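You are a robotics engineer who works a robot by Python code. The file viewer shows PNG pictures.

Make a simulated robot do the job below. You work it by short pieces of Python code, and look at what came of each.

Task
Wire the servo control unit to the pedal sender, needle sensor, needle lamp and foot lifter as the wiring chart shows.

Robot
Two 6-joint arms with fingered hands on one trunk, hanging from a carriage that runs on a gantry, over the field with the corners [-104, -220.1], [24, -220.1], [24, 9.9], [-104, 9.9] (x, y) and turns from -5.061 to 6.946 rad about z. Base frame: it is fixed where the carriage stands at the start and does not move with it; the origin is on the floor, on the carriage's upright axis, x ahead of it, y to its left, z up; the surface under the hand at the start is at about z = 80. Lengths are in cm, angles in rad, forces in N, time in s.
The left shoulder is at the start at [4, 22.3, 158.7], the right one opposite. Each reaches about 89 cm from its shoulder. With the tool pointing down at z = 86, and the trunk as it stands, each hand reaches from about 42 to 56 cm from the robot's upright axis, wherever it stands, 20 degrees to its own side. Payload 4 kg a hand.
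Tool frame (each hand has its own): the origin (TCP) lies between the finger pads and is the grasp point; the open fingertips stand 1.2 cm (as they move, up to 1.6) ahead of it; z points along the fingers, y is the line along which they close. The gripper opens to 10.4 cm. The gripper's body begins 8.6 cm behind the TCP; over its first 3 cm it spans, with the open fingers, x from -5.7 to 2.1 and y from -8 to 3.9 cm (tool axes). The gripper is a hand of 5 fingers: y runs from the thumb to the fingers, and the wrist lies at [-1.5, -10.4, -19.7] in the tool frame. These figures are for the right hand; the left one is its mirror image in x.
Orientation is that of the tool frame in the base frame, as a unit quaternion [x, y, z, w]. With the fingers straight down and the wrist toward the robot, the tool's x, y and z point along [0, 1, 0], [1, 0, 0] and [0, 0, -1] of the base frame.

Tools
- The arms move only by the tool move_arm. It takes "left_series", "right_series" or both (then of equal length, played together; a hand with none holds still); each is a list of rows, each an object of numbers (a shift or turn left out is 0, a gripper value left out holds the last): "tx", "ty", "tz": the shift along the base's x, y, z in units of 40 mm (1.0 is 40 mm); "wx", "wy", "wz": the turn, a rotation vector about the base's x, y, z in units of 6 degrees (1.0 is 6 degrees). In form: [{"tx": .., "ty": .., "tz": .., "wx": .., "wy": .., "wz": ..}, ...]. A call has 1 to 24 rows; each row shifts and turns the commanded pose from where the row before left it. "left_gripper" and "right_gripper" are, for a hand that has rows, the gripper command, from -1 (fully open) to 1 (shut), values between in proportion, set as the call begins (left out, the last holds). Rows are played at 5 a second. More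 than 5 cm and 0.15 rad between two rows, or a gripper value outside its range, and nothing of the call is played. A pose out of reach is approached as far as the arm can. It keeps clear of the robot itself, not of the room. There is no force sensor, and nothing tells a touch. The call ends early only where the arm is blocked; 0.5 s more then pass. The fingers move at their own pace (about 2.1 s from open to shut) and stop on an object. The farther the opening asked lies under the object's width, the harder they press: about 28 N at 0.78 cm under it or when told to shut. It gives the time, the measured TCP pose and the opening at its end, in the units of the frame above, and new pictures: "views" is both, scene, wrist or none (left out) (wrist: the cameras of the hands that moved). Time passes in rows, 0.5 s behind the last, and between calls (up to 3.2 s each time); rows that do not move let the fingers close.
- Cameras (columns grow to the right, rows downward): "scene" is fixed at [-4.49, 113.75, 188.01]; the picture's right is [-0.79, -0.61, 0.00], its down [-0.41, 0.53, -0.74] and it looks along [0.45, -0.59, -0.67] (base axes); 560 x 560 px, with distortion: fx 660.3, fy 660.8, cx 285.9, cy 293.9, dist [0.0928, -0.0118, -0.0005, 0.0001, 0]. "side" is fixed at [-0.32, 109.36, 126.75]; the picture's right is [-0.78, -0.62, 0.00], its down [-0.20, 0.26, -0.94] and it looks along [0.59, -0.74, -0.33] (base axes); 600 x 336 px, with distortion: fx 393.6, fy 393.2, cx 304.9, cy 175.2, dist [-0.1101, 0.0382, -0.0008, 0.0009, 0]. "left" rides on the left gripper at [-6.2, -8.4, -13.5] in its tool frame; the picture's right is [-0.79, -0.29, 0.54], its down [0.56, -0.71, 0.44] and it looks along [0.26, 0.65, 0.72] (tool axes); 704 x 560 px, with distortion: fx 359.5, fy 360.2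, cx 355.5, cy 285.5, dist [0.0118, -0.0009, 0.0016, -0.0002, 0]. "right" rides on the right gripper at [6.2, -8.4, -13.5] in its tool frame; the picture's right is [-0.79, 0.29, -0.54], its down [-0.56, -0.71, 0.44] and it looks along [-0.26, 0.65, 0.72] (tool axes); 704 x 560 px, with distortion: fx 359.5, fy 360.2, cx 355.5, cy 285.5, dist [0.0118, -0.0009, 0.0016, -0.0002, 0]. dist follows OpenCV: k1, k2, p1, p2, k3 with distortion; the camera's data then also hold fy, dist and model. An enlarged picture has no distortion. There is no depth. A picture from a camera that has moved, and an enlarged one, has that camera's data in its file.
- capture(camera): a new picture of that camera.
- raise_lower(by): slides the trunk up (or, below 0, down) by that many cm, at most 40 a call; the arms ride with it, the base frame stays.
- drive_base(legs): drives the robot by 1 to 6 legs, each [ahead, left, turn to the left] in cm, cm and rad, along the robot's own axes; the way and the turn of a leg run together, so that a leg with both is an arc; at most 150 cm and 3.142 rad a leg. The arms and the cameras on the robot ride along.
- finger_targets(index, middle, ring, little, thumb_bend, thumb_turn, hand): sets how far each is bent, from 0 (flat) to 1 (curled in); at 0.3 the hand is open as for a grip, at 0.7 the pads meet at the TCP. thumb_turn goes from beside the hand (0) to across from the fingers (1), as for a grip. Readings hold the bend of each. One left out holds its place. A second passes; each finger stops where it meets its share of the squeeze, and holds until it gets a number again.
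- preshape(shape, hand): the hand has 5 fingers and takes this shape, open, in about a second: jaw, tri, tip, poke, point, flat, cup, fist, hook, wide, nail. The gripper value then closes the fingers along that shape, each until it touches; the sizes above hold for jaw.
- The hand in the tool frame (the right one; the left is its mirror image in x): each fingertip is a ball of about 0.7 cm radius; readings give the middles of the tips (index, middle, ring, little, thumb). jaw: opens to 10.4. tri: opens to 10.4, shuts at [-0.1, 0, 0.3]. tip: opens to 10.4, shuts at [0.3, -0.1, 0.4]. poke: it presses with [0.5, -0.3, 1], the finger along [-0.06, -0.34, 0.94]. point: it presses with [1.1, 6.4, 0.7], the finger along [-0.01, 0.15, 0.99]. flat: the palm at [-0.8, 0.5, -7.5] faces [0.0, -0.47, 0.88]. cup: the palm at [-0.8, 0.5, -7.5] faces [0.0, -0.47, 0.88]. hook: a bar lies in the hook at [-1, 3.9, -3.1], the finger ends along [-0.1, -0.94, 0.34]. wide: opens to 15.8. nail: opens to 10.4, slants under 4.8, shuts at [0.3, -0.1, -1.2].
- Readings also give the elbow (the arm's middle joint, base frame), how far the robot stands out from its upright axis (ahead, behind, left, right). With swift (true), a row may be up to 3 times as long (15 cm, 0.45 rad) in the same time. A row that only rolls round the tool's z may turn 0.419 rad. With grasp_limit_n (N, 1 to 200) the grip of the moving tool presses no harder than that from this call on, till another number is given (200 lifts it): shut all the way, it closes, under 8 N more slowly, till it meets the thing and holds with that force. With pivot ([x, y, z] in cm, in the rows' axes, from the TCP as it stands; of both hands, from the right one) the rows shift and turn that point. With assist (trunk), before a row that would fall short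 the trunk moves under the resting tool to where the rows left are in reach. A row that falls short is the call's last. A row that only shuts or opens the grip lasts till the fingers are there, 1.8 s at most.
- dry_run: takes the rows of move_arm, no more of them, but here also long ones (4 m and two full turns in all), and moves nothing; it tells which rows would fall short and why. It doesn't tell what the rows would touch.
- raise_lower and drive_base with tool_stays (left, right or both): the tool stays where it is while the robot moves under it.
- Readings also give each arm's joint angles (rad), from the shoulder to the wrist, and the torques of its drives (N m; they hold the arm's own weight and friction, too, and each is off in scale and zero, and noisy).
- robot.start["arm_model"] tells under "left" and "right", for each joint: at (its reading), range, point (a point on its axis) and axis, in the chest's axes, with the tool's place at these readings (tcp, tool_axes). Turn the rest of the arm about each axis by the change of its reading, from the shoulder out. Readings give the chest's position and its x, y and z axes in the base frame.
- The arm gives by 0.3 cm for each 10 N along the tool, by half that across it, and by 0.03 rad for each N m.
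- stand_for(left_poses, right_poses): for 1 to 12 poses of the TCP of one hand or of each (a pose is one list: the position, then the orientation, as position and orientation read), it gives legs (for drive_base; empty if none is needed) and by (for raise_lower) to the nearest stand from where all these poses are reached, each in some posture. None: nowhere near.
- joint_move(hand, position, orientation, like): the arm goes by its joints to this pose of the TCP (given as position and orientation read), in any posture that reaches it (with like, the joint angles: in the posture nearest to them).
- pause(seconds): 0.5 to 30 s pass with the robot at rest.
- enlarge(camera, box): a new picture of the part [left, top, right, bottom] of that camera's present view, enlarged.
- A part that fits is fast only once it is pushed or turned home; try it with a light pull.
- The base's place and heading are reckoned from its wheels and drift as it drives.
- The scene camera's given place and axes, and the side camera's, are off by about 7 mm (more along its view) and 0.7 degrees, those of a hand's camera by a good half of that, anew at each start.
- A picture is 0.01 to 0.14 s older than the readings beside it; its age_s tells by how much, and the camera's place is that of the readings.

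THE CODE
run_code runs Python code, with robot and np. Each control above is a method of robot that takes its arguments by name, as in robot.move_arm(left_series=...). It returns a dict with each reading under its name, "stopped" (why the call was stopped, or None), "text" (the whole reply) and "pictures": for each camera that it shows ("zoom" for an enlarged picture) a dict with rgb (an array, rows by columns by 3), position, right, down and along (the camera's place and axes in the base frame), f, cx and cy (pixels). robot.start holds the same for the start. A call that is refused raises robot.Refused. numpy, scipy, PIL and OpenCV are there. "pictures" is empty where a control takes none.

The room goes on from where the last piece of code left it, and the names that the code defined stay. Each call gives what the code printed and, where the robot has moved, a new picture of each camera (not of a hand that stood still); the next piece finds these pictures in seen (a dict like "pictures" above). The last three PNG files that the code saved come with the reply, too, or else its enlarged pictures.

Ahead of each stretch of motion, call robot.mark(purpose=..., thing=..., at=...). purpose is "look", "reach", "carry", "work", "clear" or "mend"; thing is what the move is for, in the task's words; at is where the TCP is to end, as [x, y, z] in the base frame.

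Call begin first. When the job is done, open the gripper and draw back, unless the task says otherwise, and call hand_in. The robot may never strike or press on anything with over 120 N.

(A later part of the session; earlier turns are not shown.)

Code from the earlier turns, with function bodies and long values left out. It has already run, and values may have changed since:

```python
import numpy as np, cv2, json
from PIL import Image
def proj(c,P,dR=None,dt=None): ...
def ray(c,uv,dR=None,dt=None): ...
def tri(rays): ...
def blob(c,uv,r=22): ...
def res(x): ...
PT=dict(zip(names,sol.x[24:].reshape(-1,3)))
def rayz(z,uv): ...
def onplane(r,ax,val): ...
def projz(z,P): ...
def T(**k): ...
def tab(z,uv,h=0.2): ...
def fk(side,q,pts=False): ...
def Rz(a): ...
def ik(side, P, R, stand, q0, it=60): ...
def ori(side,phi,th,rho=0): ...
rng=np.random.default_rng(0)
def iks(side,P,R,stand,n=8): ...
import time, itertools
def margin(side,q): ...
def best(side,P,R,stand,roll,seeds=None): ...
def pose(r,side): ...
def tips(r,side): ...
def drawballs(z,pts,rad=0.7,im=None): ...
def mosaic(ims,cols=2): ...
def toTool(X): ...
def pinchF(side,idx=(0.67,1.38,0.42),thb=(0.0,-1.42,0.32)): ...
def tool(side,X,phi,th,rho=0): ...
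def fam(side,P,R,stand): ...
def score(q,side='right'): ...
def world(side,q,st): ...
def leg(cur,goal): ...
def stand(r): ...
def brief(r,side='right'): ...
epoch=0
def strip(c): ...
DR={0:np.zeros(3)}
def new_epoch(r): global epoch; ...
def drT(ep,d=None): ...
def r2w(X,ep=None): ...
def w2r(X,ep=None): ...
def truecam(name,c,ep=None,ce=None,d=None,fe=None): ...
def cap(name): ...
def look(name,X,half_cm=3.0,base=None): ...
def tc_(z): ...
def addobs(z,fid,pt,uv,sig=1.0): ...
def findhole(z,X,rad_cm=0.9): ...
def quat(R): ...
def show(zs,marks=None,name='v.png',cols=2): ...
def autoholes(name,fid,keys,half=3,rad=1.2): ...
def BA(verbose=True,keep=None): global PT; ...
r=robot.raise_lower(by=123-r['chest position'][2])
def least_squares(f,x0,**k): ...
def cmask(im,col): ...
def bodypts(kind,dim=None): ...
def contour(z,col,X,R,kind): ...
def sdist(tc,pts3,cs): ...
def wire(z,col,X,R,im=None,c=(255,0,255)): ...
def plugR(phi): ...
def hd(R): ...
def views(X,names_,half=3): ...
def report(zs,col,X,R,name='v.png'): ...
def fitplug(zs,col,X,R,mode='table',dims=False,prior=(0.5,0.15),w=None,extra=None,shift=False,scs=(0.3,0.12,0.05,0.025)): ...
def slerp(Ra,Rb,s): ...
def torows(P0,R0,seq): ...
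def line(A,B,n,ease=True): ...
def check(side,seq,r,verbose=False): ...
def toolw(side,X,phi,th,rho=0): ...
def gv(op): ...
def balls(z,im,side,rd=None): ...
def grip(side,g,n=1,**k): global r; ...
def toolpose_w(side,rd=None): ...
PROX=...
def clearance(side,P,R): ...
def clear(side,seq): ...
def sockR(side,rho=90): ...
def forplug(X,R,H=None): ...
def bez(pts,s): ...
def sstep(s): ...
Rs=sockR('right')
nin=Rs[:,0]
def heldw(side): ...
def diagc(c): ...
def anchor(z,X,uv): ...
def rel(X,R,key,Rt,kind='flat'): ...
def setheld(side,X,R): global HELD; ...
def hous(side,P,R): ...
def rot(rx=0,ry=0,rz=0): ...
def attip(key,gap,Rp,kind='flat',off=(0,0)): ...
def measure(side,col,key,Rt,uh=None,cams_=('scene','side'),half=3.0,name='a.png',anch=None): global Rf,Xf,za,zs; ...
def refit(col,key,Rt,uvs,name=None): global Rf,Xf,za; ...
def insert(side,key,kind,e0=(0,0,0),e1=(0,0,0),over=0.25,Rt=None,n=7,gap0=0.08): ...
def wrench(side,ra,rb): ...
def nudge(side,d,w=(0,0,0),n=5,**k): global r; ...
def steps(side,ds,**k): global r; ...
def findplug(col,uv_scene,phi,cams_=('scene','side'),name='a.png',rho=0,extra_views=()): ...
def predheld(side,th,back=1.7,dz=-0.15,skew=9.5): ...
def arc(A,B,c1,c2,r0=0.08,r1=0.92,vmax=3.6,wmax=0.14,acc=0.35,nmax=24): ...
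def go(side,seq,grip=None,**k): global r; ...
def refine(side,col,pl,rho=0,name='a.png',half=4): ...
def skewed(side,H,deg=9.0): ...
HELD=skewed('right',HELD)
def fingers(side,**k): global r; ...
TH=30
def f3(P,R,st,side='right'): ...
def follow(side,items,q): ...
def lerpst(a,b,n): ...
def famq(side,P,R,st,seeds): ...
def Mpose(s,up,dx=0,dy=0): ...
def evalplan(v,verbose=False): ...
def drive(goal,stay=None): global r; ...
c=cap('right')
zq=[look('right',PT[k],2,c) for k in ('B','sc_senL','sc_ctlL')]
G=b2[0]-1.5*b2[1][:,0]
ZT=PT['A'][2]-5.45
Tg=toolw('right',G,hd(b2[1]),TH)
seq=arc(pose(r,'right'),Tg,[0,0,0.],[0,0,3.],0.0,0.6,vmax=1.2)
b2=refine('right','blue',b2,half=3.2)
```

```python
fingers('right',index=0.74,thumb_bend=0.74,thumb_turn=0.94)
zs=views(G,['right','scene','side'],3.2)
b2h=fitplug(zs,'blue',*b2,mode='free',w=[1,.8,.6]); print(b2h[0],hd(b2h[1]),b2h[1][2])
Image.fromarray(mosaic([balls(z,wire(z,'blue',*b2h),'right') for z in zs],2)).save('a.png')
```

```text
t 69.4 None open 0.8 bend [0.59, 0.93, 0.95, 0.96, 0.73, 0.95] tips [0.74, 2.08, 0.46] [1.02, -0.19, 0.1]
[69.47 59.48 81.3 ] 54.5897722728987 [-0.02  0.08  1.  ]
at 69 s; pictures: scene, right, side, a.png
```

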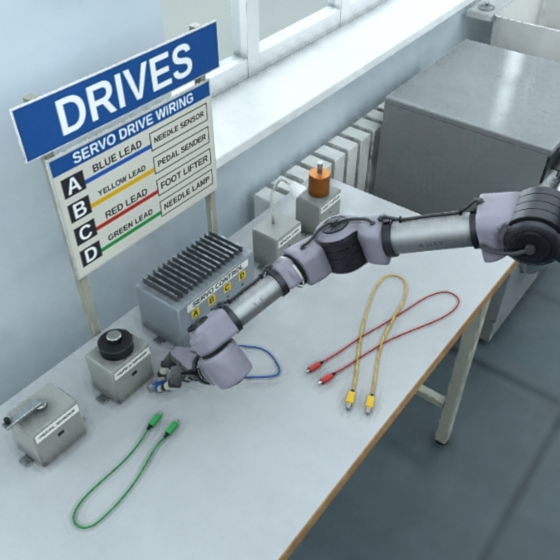

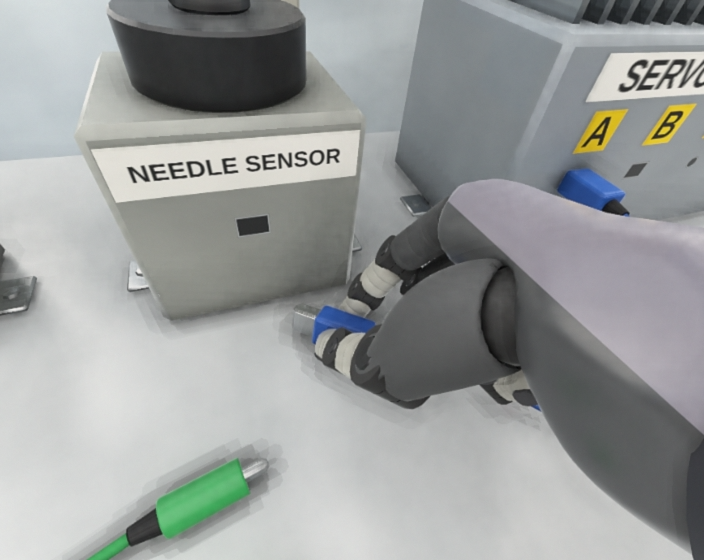

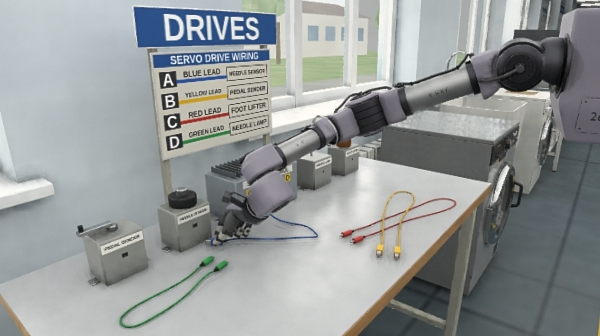

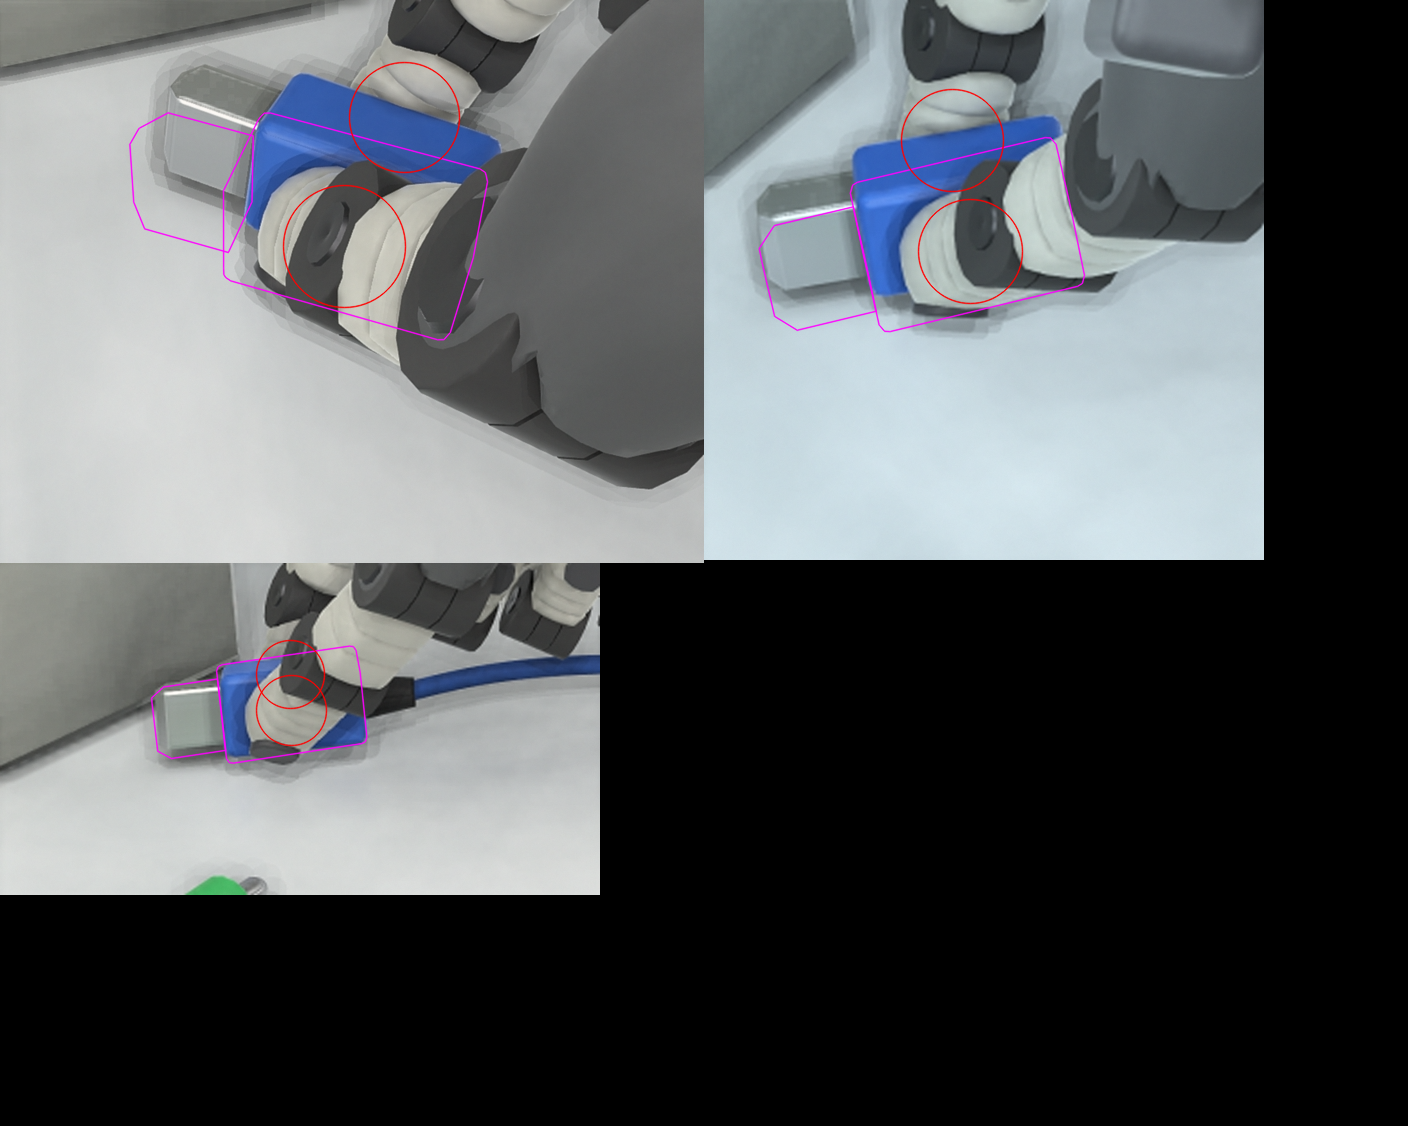

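```python
X0=b2[0]-b2[1][:,1]*1.2
b2h=fitplug(zs,'blue',X0,b2[1],mode='free',w=[1,.8,.6]); b2h=fitplug(zs,'blue',*b2h,mode='free',w=[1,.8,.6],scs=(0.1,0.05,0.025)); print(b2h[0],hd(b2h[1]),b2h[1][2])
Image.fromarray(mosaic([balls(z,wire(z,'blue',*b2h),'right') for z in zs],2)).save('a.png')
setheld('right',*b2h); print(HELD)
pre=attip('sensor',1.2,Rs); fin=forplug(PT['sensor']+nin*0.8,Rs); print(hous('right',*fin),clearance('right',*forplug(PT['sensor'],Rs)))
cur=pose(r,'right'); st0=stand(r); q0=np.array(r['right_joint angles'])
def evalback(v,verbose=False):
    x1,h1,s,u,dx,dy=v; st1=(x1,9.2,h1,st0[3]); M=(cur[0]+[dx,dy,u],slerp(cur[1],pre[1],s))
    it=[(x,st0) for x in line(cur,M,3)]+[(M,x) for x in lerpst(st0,st1,4)]+[(x,st1) for x in line(M,pre,6)]+[(fin,st1)]
    q=q0.copy(); w=9
    for (P,R),st in it:
        q,e=ik('right',P,R,st,q,15)
        if e>0.2: return -1
        w=min(w,margin('right',q),q[5]-0.2,q[3]-0.35,1.6-q[1])
        if verbose: print(np.round(st,2),np.delete(q,2))
    return w if verbose else min(w,0.12)+0.1*min(q[5]-0.2,0.4)
def optimise(f,lo,hi,T_=12):
    lo,hi=np.array(lo,float),np.array(hi,float); t0=time.time(); bv=None;bs=-2
    while time.time()-t0<T_:
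        v=rng.uniform(lo,hi) if (bs<0 or rng.random()<0.2) else np.clip(bv+rng.normal(size=len(lo))*(hi-lo)*0.1,lo,hi)
        s_=f(v)
        if s_>bs: bs,bv=s_,v
    print(bs,bv); return bv
bv=optimise(evalback,[-5,1.35,0.15,3.5,-3,-1],[6,1.65,0.5,5.5,0,3]); evalback(bv,True)
```

```text
[70.38 58.89 80.8 ] 50.17318070931208 [-0.    0.23  0.97]
(array([1.96, 1.16, 1.31]), array([[ 0.86,  0.19,  0.47],
       [ 0.06, -0.96,  0.27],
       [ 0.5 , -0.2 , -0.84]]))
(np.float64(4.5), array([70.7 , 48.45, 98.28])) (np.float64(2.241495199987159), 2, np.float64(0.7040377241623247), 1)
0.16 [-1.71  1.61  0.4   5.16  0.    2.66]
[ -4.42   9.2    1.8  122.86] [-0.15  1.27  1.1  -2.58  1.22 -0.61]
[ -4.42   9.2    1.8  122.86] [-0.26  1.37  1.1  -2.34  1.09 -0.4 ]
[ -4.42   9.2    1.8  122.86] [-0.41  1.48  1.1  -2.15  0.95 -0.23]
[ -3.74   9.2    1.75 122.86] [-0.14  1.33  1.14 -2.36  1.11 -0.32]
[ -3.06   9.2    1.7  122.86] [ 0.03  1.21  1.16 -2.51  1.21 -0.4 ]
[ -2.39   9.2    1.66 122.86] [ 0.17  1.11  1.18 -2.63  1.29 -0.46]
[ -1.71   9.2    1.61 122.86] [ 0.27  1.02  1.2  -2.74  1.34 -0.52]
[ -1.71   9.2    1.61 122.86] [ 0.24  1.04  1.2  -2.68  1.29 -0.42]
[ -1.71   9.2    1.61 122.86] [ 0.19  1.07  1.21 -2.59  1.2  -0.28]
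[ -1.71   9.2    1.61 122.86] [ 0.13  1.1   1.22 -2.5   1.08 -0.1 ]
[ -1.71   9.2    1.61 122.86] [ 0.06  1.12  1.23 -2.44  0.96  0.09]
[ -1.71   9.2    1.61 122.86] [ 0.02  1.13  1.24 -2.41  0.85  0.25]
[ -1.71   9.2    1.61 122.86] [-0.01  1.13  1.25 -2.41  0.79  0.36]
[ -1.71   9.2    1.61 122.86] [ 0.05  1.12  1.1  -2.32  0.73  0.2 ]
at 69 s; pictures: a.png
```

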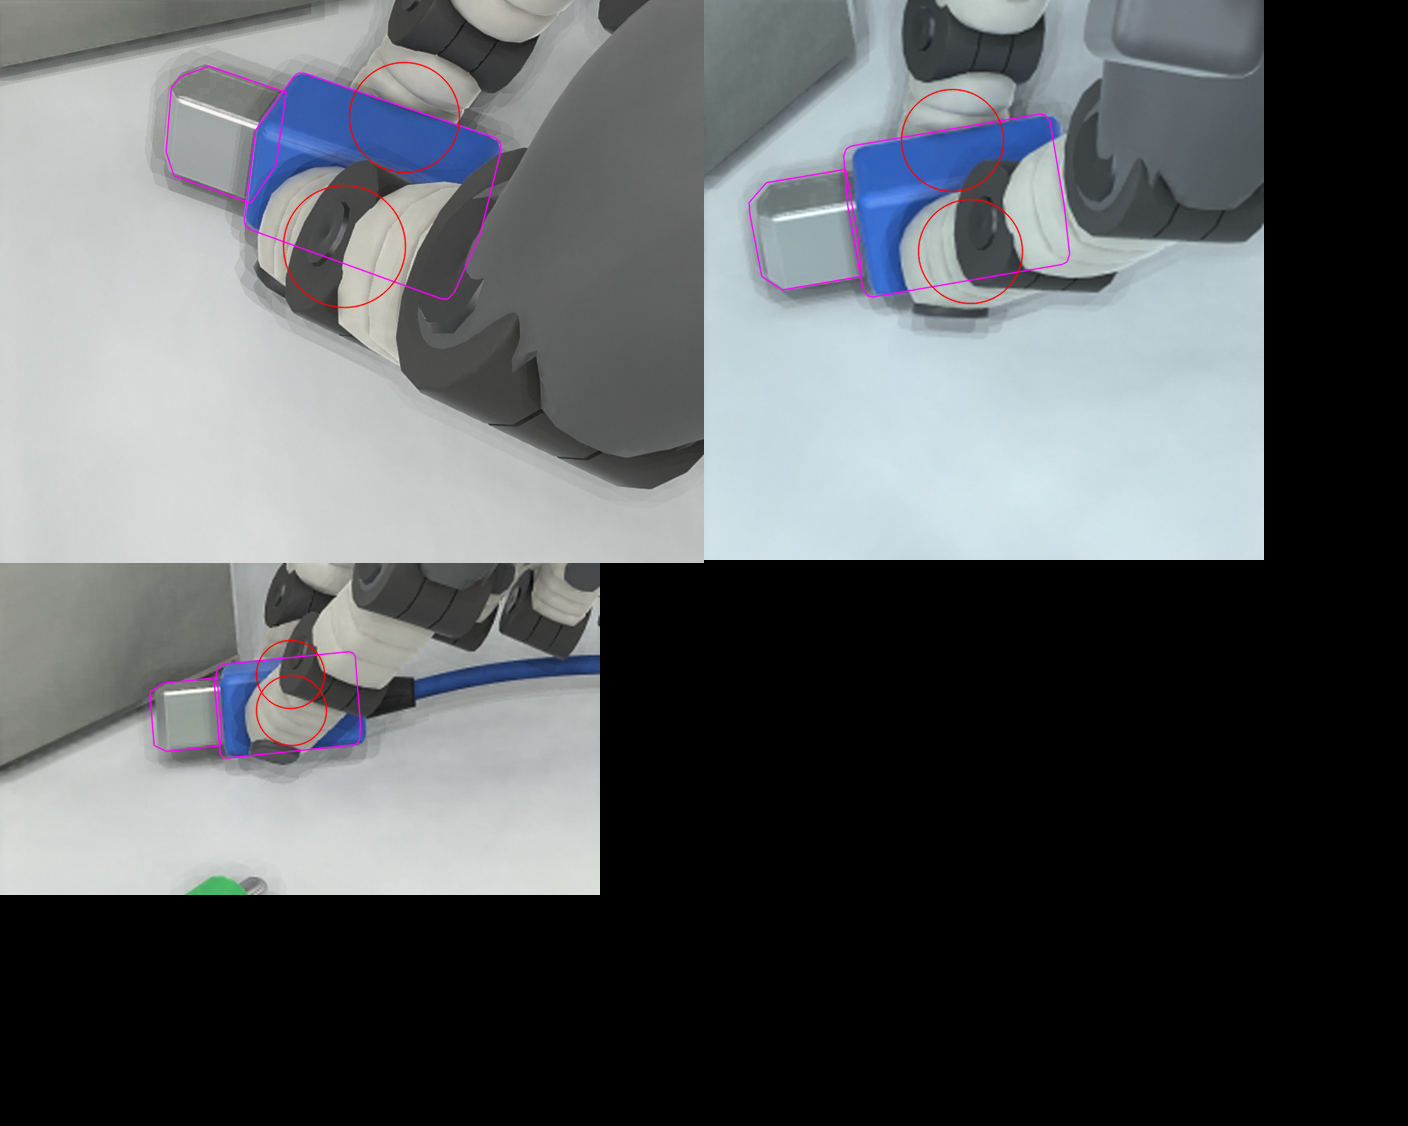

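```python
seq=arc(cur,pre,[-0.5,0,6.],[-3,0,1.5],0.12,0.95,vmax=1.6); print(len(seq))
check('right',seq+[fin],r,True); clear('right',seq)
print(robot.dry_run(right_series=torows(*cur,seq+[fin]))['text'])
```

```text
14
0 [68.05 57.54 82.01] [-0.12  1.23  1.12 -2.7   1.3  -0.74] 0.0 elbow [ 47.65  26.99 111.09]
1 [67.78 57.76 83.52] [-0.15  1.28  1.15 -2.64  1.31 -0.72] 0.0 elbow [ 48.15  26.98 112.5 ]
2 [67.46 58.14 84.76] [-0.21  1.34  1.17 -2.51  1.26 -0.59] 0.01 elbow [ 48.8   26.89 114.66]
3 [67.24 58.45 85.42] [-0.3   1.41  1.17 -2.38  1.18 -0.45] 0.01 elbow [ 49.25  26.94 116.75]
4 [67.07 58.74 85.88] [-0.43  1.5   1.18 -2.22  1.06 -0.29] 0.0 elbow [ 49.48  27.43 119.27]
5 [66.93 59.01 86.22] [-0.65  1.63  1.17 -2.02  0.88 -0.11] 0.2 elbow [ 49.08  29.35 122.66]
6 [66.83 59.27 86.48] [-0.85  1.76  1.16 -1.85  0.7   0.07] 1.68 elbow [ 47.87  32.26 124.76]
7 [66.75 59.53 86.69] [-0.51  1.5   1.21 -2.1   0.85  0.06] 3.53 elbow [ 49.53  27.29 119.39]
8 [66.7  59.78 86.84] [-0.51  1.48  1.22 -2.09  0.78  0.17] 5.11 elbow [ 49.56  26.91 118.7 ]
9 [66.69 60.03 86.95] [-0.51  1.46  1.23 -2.09  0.72  0.28] 5.92 elbow [ 49.57  26.61 118.18]
10 [66.73 60.29 87.  ] [-0.51  1.44  1.24 -2.09  0.65  0.39] 6.62 elbow [ 49.56  26.28 117.59]
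11 [66.86 60.55 86.99] [-0.51  1.42  1.25 -2.09  0.59  0.49] 7.16 elbow [ 49.54  25.9  116.93]
12 [67.23 60.84 86.83] [-0.51  1.4   1.23 -2.09  0.51  0.59] 7.08 elbow [ 49.5   25.46 116.17]
13 [68.12 61.   86.38] [-0.81  1.6   1.19 -2.15  0.3   0.99] 4.84 elbow [ 49.29  28.62 121.42]
14 [71.42 61.02 86.38] [-1.01  1.65  0.99 -1.45  0.1   0.41] 1.11 elbow [ 48.99  29.54 121.71]
check: margin -7.16 max dq 0.7 lowest elbow/wrist 97.8 end q [-1.01  1.65  0.    0.99 -1.45  0.1   0.41]
table 1.18 part 1 row 0 | boxes 2.4 part 7 row 0 | end [2.24 2.   3.2  1.  ]
right hand would fall short: row 7, 8, 9, 10, 11, 12, 13 (row 7: the arm can't take that pose from this posture; short by 0.4 cm and 0.14 rad; the last pose is in reach with the trunk moved by 5.0 cm; with assist the robot looks for a place from which the rows are in reach)
right fingertips at the last pose, as now bent (base frame): [[72.4, 60.7, 84.3], [68.1, 57.8, 87.4], [66.3, 57.9, 87.6], [64.6, 58.1, 87.7], [72.3, 60.8, 86.7]]
at 69 s; pictures: scene, side
```

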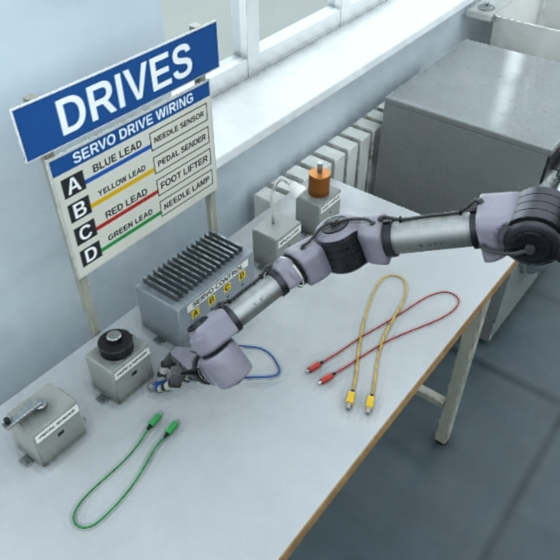

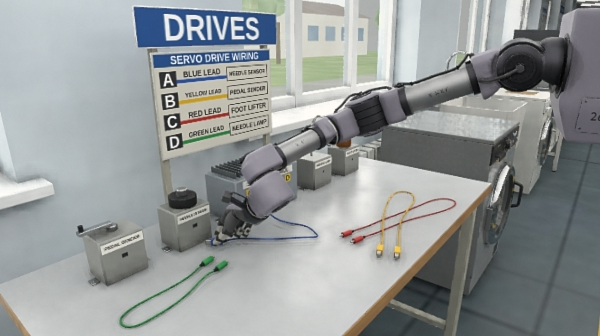

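```python
v=bv.copy(); v[4]=-1.5; print(evalback(v))
M=(cur[0]+[v[4],v[5],v[3]],slerp(cur[1],pre[1],v[2]))
robot.mark(purpose='carry',thing='blue lead plug to the needle sensor',at=[float(a) for a in forplug(PT['sensor'],Rs)[0]])
seq=arc(cur,M,[0,0,3.5],[0,-1,0],0.2,1.0,vmax=1.6); check('right',seq,r); clear('right',seq)
go('right',seq)
drive((v[0],9.1,v[1]),'right'); print(r['right_fingertips'],r['right_bend'])
Xh,Rh=heldw('right'); zs=views(Xh,['right','scene','side'],3.5)
Image.fromarray(mosaic([wire(z,'blue',Xh,Rh) for z in zs],2)).save('a.png')
```

```text
0.12935370070978844
check: margin 0.16 max dq 0.13 lowest elbow/wrist 97.9 end q [-0.46  1.51  0.    1.16 -2.14  0.96 -0.15]
table 1.09 part 1 row 0 | boxes 2.33 part 7 row 0 | end [4.02 8.   3.99 7.  ]
t 71.4 stop None pos [66.54, 60.04, 85.86] quat [0.883, 0.23, 0.252, -0.322] open 0.8 q [-0.471, 1.515, 0.0, 1.169, -2.147, 0.948, -0.127] base [-4.73, 9.04, 1.797] chest [-4.45, 9.19, 122.86]
  err [-0.13 -0.12 -0.22] [ 0.37 -0.22  0.13] tips [0.74, 2.08, 0.46] [1.22, -0.11, 0.06]
t 73.9 stop None pos [66.79, 59.74, 85.89] quat [0.884, 0.228, 0.254, -0.319] open 0.76 q [0.241, 1.007, 0.0, 1.271, -2.758, 1.381, -0.471] base [-1.47, 9.34, 1.605] chest [-1.39, 9.36, 122.98]
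[[0.74, 2.08, 0.46], [-0.99, -0.45, -4.67], [-2.57, -0.64, -5.46], [-4.25, -1.01, -6.15], [1.22, -0.11, 0.06]] [0.59, 0.93, 0.95, 0.96, 0.74, 0.94]
at 74 s; pictures: scene, right, left, side, a.png
```

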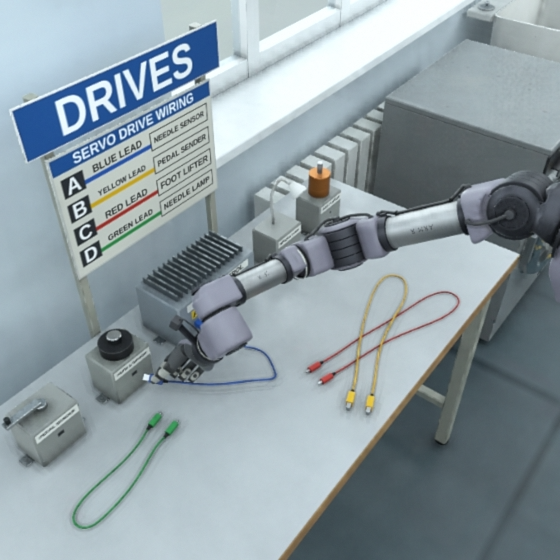

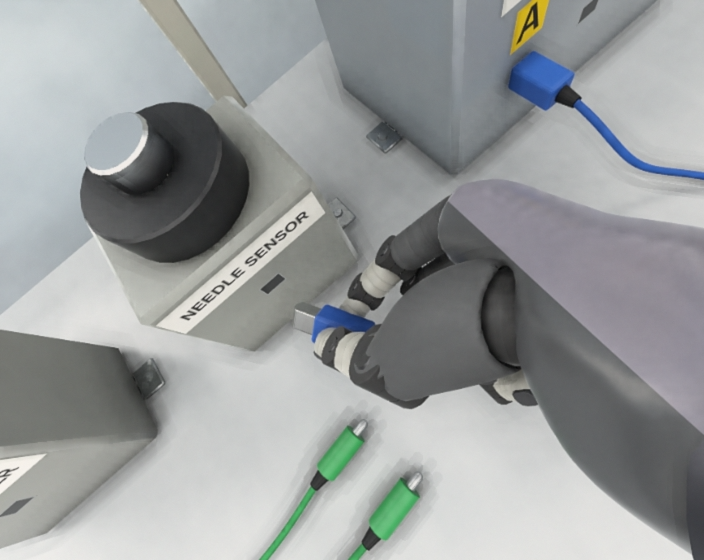

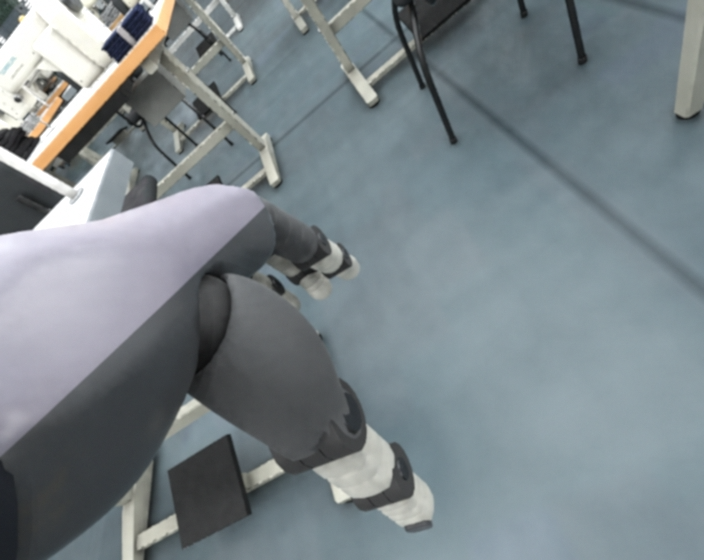

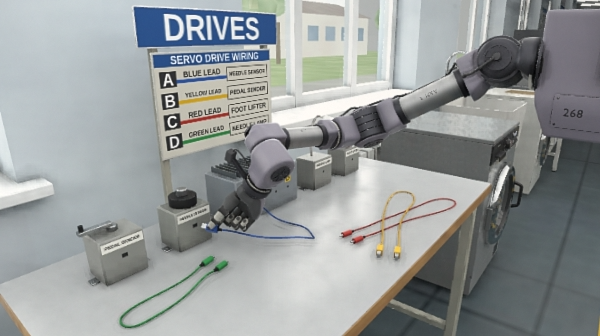

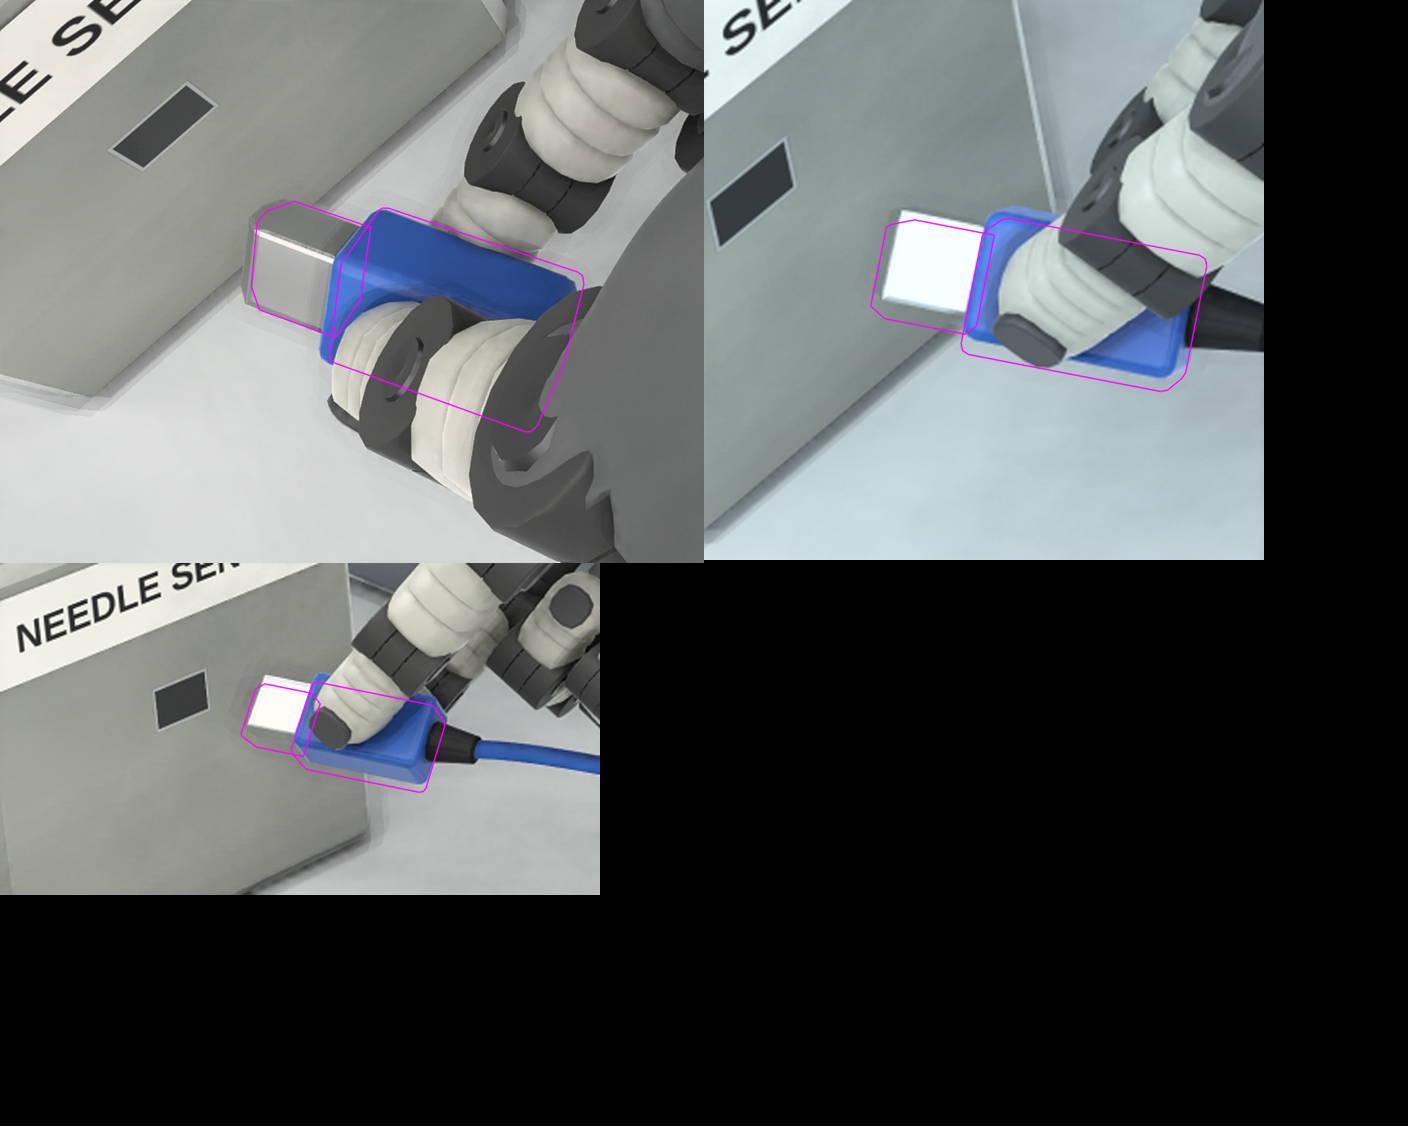

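```python
uvs=[findhole(z,PT['sensor'],0.8)[0] for z in zs]; print(uvs)
addobs(zs[0],'r8','sensor',uvs[0],0.8)
z=look('right',PT['pedal'],2); uv,u=findhole(z,PT['pedal'],1.0); print(uv,u)
if uv is not None: addobs(z,'r8','pedal',uv,1.5)
BA(False); print(DR[epoch])
Xf,Rf=Xh,Rh; refit('blue','sensor',Rs,uvs); setheld('right',Xf,Rf); print(HELD)
pre=attip('sensor',0.6,Rs)
seq=arc(pose(r,'right'),pre,[0,0,0.3],[-1.5,0,0],0.0,0.85,vmax=1.2); print(len(seq)); m=check('right',seq,r); clear('right',seq)
if m>0.05:
    go('right',seq)
    measure('right','blue','sensor',Rs)
```

```text
[array([163.45, 126.63]), array([ 47.27, 193.84]), array([180.96, 136.82])]
None [130.85 278.3 ]
rms 0.37 worst [('right0', '@ri', [0.4, -1.3]), ('side0', 'sc_lampL', [-0.4, -1.1]), ('r2', 'g2tip', [-0.2, 1.0]), ('scene0', 'sc_lampL', [-0.1, 1.0])]
[-0.14  0.1  -0.  ]
right anchor shift px [-0.14  0.03]
scene anchor shift px [1.33 1.01]
side anchor shift px [0.56 0.73]
tip rel socket [-2.53 -0.06  0.64] front [-3.66 -0.67  0.47] rot err deg (roll,pitch,yaw) [-41.5  -18.5   24.07]
(array([2.08, 1.04, 1.23]), array([[ 0.86,  0.23,  0.45],
       [ 0.1 , -0.95,  0.3 ],
       [ 0.5 , -0.21, -0.84]]))
8
check: margin 0.18 max dq 0.12 lowest elbow/wrist 99.9 end q [ 0.02  1.11  0.    1.24 -2.45  0.82  0.32]
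table 2.01 part 4 row 7 | boxes 2.7 part 0 row 7 | end [2.01 4.   2.7  0.  ]
t 76.0 stop None pos [68.66, 61.34, 86.14] quat [0.772, -0.111, 0.234, -0.58] open 0.76 q [0.038, 1.1, 0.0, 1.23, -2.457, 0.829, 0.305] base [-1.47, 9.34, 1.605] chest [-1.4, 9.37, 122.98]
  err [ 0.06  0.09 -0.  ] [-0.18  0.    0.23] tips [0.74, 2.08, 0.46] [1.22, -0.11, 0.06]
tip rel socket [-0.75  0.17 -0.2 ] front [-2.05  0.14 -0.23] rot err deg (roll,pitch,yaw) [ 2.76 -0.95  1.41]
moved in hand [-0.22  0.04 -0.23] [ 2.95 -0.95  1.19]
at 76 s; pictures: scene, right, side, a.png
```

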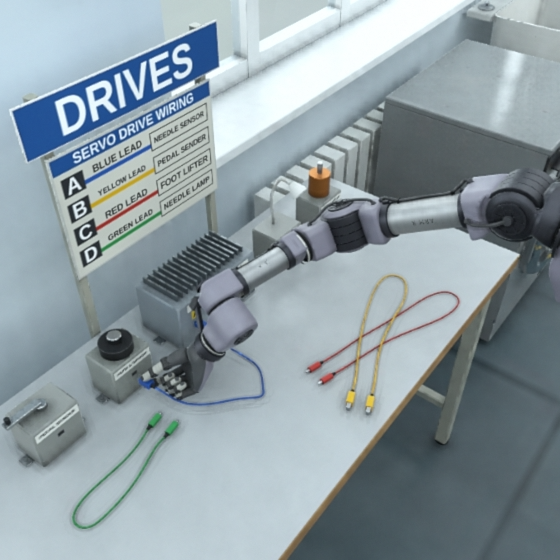

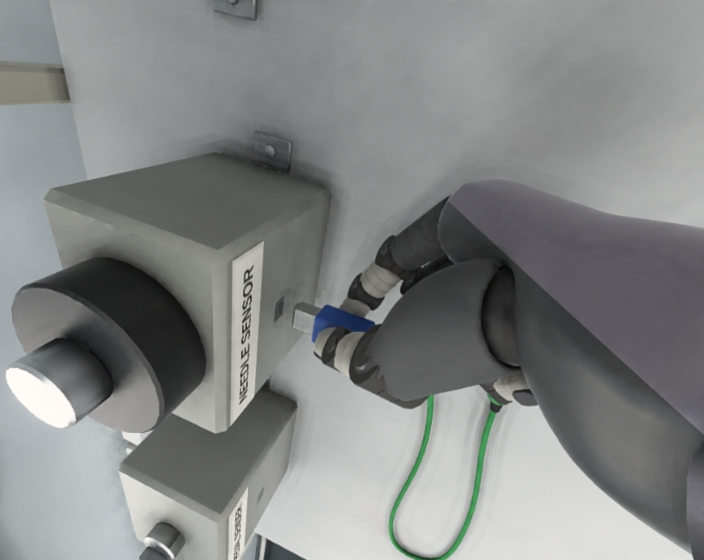

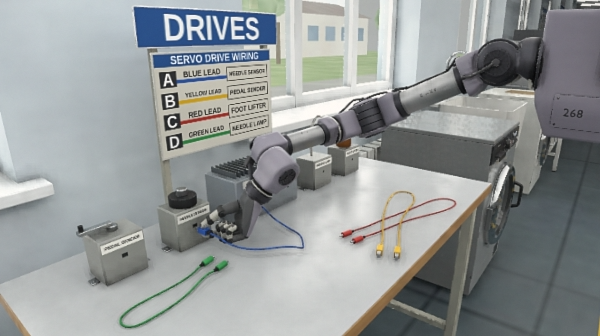

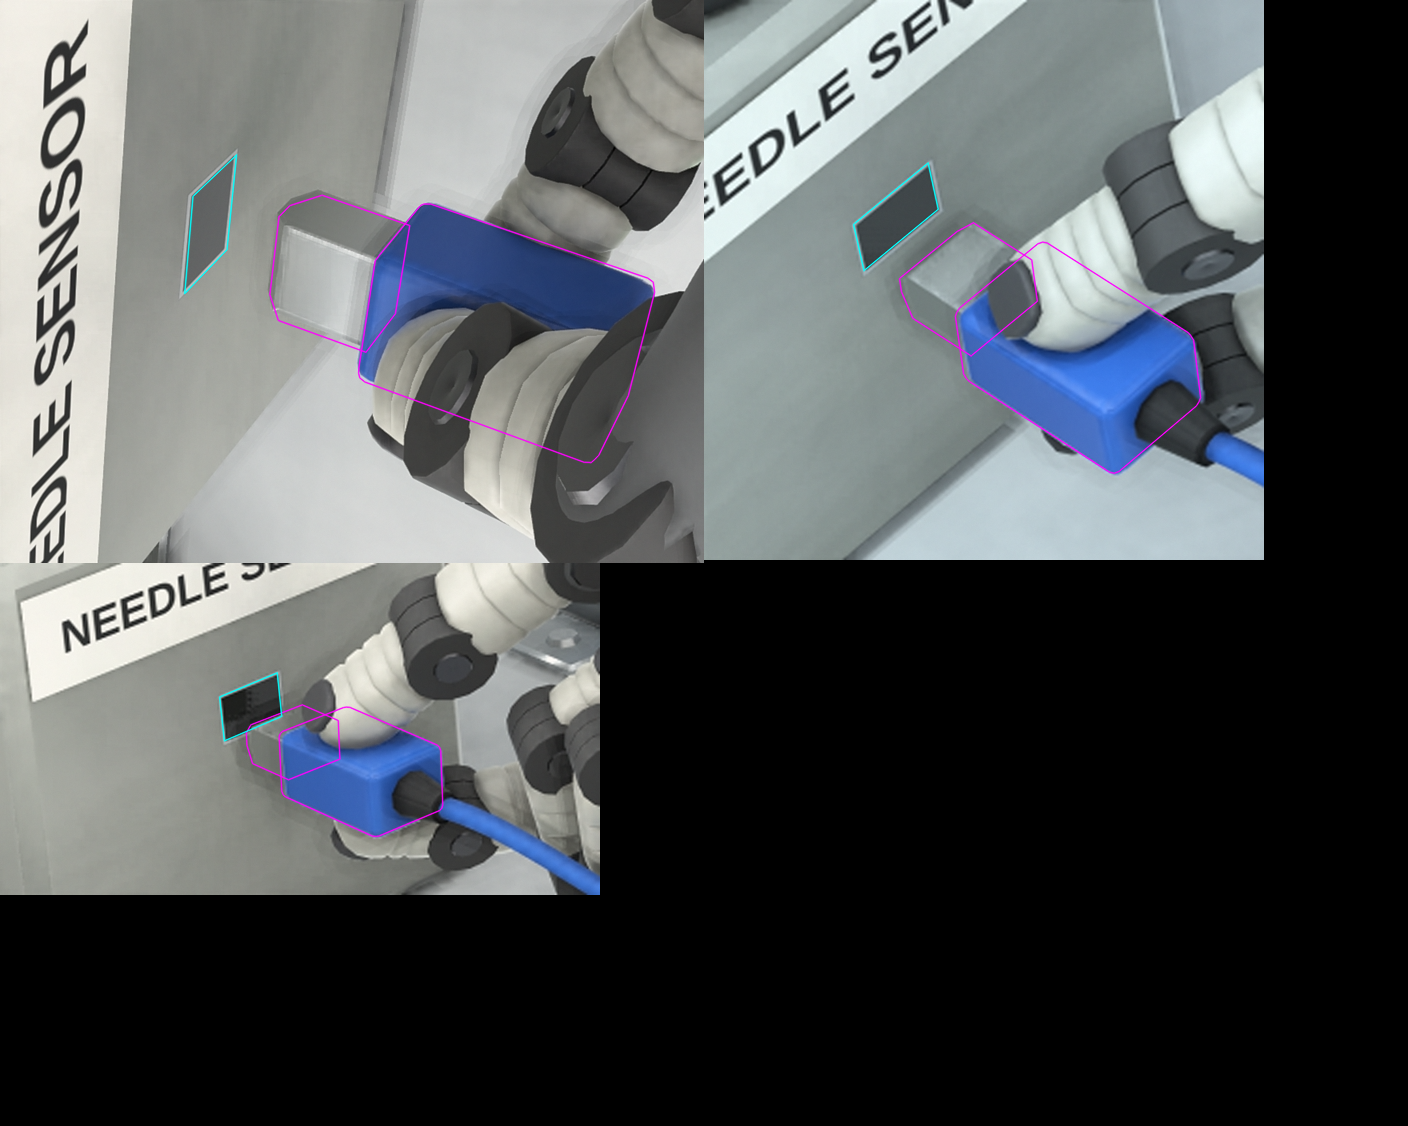

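```python
uvs=[findhole(z,PT['sensor'],0.4)[0] for z in zs]; print(uvs)
refit('blue','sensor',Rs,uvs); setheld('right',Xf,Rf)
r_free=r
def push(side,key,kind,depth,ff=(0,0),Rt=None,n=6,gap0=0.12,d0=0.2):
    Rt=Rs if Rt is None else Rt
    seq=line(pose(r,side),attip(key,gap0,Rt,kind),3)
    for s in np.arange(1,n+1)/n:
        d=-gap0+(gap0+depth)*s; f=np.clip((d-d0)/0.6,0,1); seq.append(attip(key,-d,Rt,kind,off=(ff[0]*f,ff[1]*f)))
    return seq
robot.mark(purpose='work',thing='push the blue plug home in the needle sensor',at=[float(a) for a in forplug(PT['sensor'],Rs)[0]])
go('right',push('right','sensor','flat',1.0,(0,0.25)))
wrench('right',r,r_free)
measure('right','blue','sensor',Rs)
```

```text
[None, array([193.05, 217.41]), array([250.78, 143.81])]
scene anchor shift px [1.41 1.08]
side anchor shift px [0.3  0.51]
tip rel socket [-0.76  0.15 -0.22] front [-2.06  0.13 -0.23] rot err deg (roll,pitch,yaw) [ 2.6  -0.38  1.03]
t 78.1 stop None pos [70.11, 61.26, 86.53] quat [0.783, -0.12, 0.238, -0.562] open 0.75 q [0.091, 1.1, 0.0, 1.166, -2.421, 0.867, 0.23] base [-1.47, 9.34, 1.605] chest [-1.58, 9.31, 122.86]
  err [-0.32 -0.05 -0.1 ] [ 0.47  0.38 -0.39] tips [0.74, 2.08, 0.46] [1.22, -0.11, 0.06]
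dtau [ 0.4   4.65 -1.96 -0.71 -0.08  0.2 ] force by hand [ 4.72 -4.69  4.97] resid [-0.11  0.06 -0.05  0.28 -0.23 -0.05]
tip rel socket [ 0.69 -0.03 -0.11] front [-0.6  -0.07 -0.04] rot err deg (roll,pitch,yaw) [1.64 3.04 1.9 ]
moved in hand [ 0.02 -0.02 -0.18] [1.19 2.64 2.29]
at 78 s; pictures: scene, right, side, a.png
```

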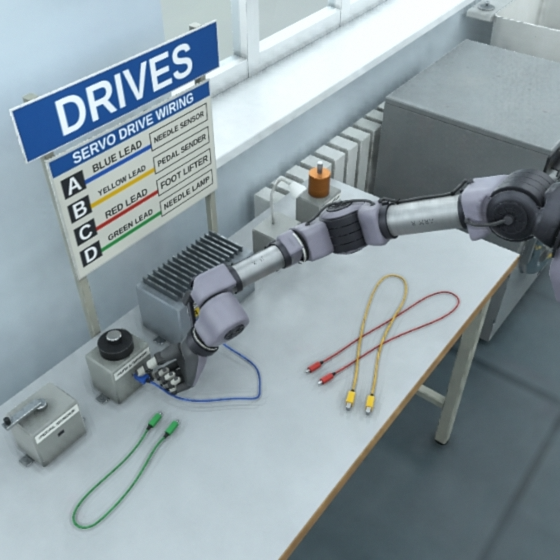

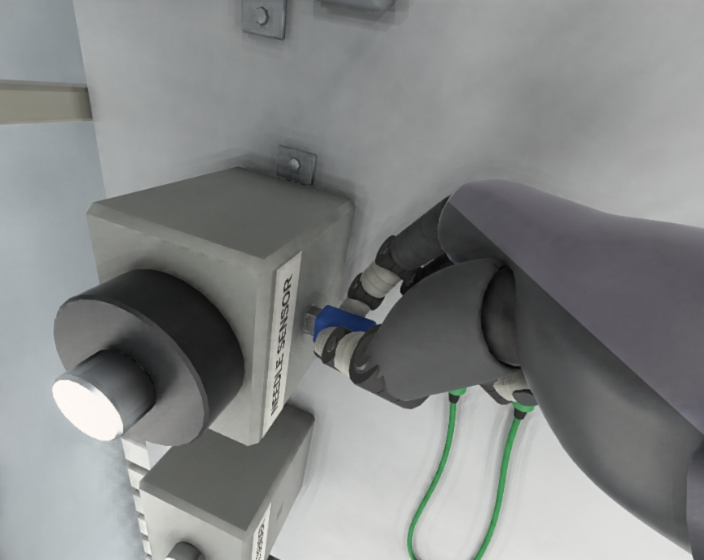

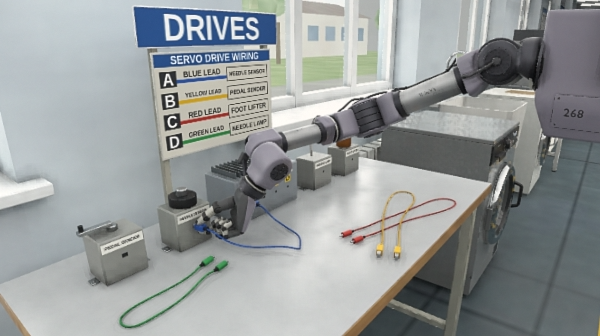

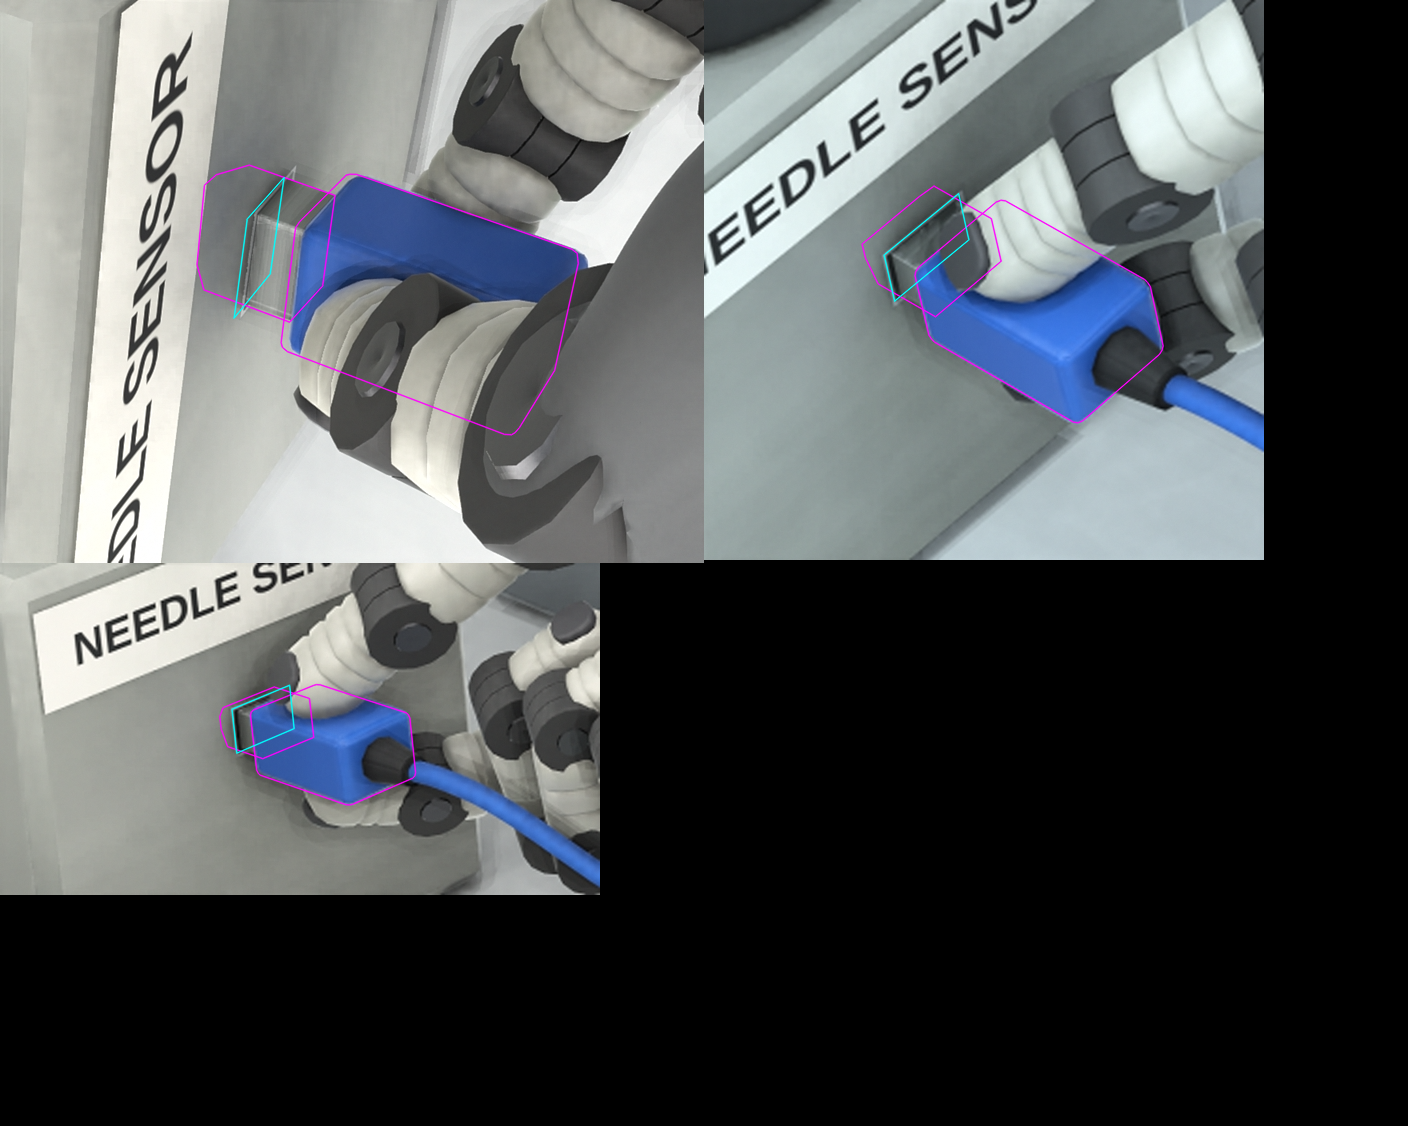

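```python
setheld('right',Xf,Rf)
nudge('right',[1.15,0.08,-0.08],n=6)
wrench('right',r,r_free)
measure('right','blue','sensor',Rs)
```

```text
t 79.6 stop None pos [70.94, 61.35, 86.3] quat [0.784, -0.12, 0.235, -0.562] open 0.77 q [0.115, 1.094, 0.0, 1.119, -2.398, 0.855, 0.182] base [-1.48, 9.33, 1.605] chest [-1.58, 9.21, 122.86]
  tips [0.74, 2.08, 0.46] [1.12, -0.1, 0.18]
dtau [ 1.39  8.48 -3.74 -1.36 -0.35  0.2 ] force by hand [10.83 -4.82  7.19] resid [-0.01  0.06 -0.15  0.5  -0.09 -0.22]
tip rel socket [ 1.42  0.03 -0.02] front [ 0.12  0.02 -0.01] rot err deg (roll,pitch,yaw) [0.16 0.27 0.27]
moved in hand [-0.1  -0.    0.27] [-1.46 -3.07 -1.83]
at 80 s; pictures: scene, right, side, a.png
```

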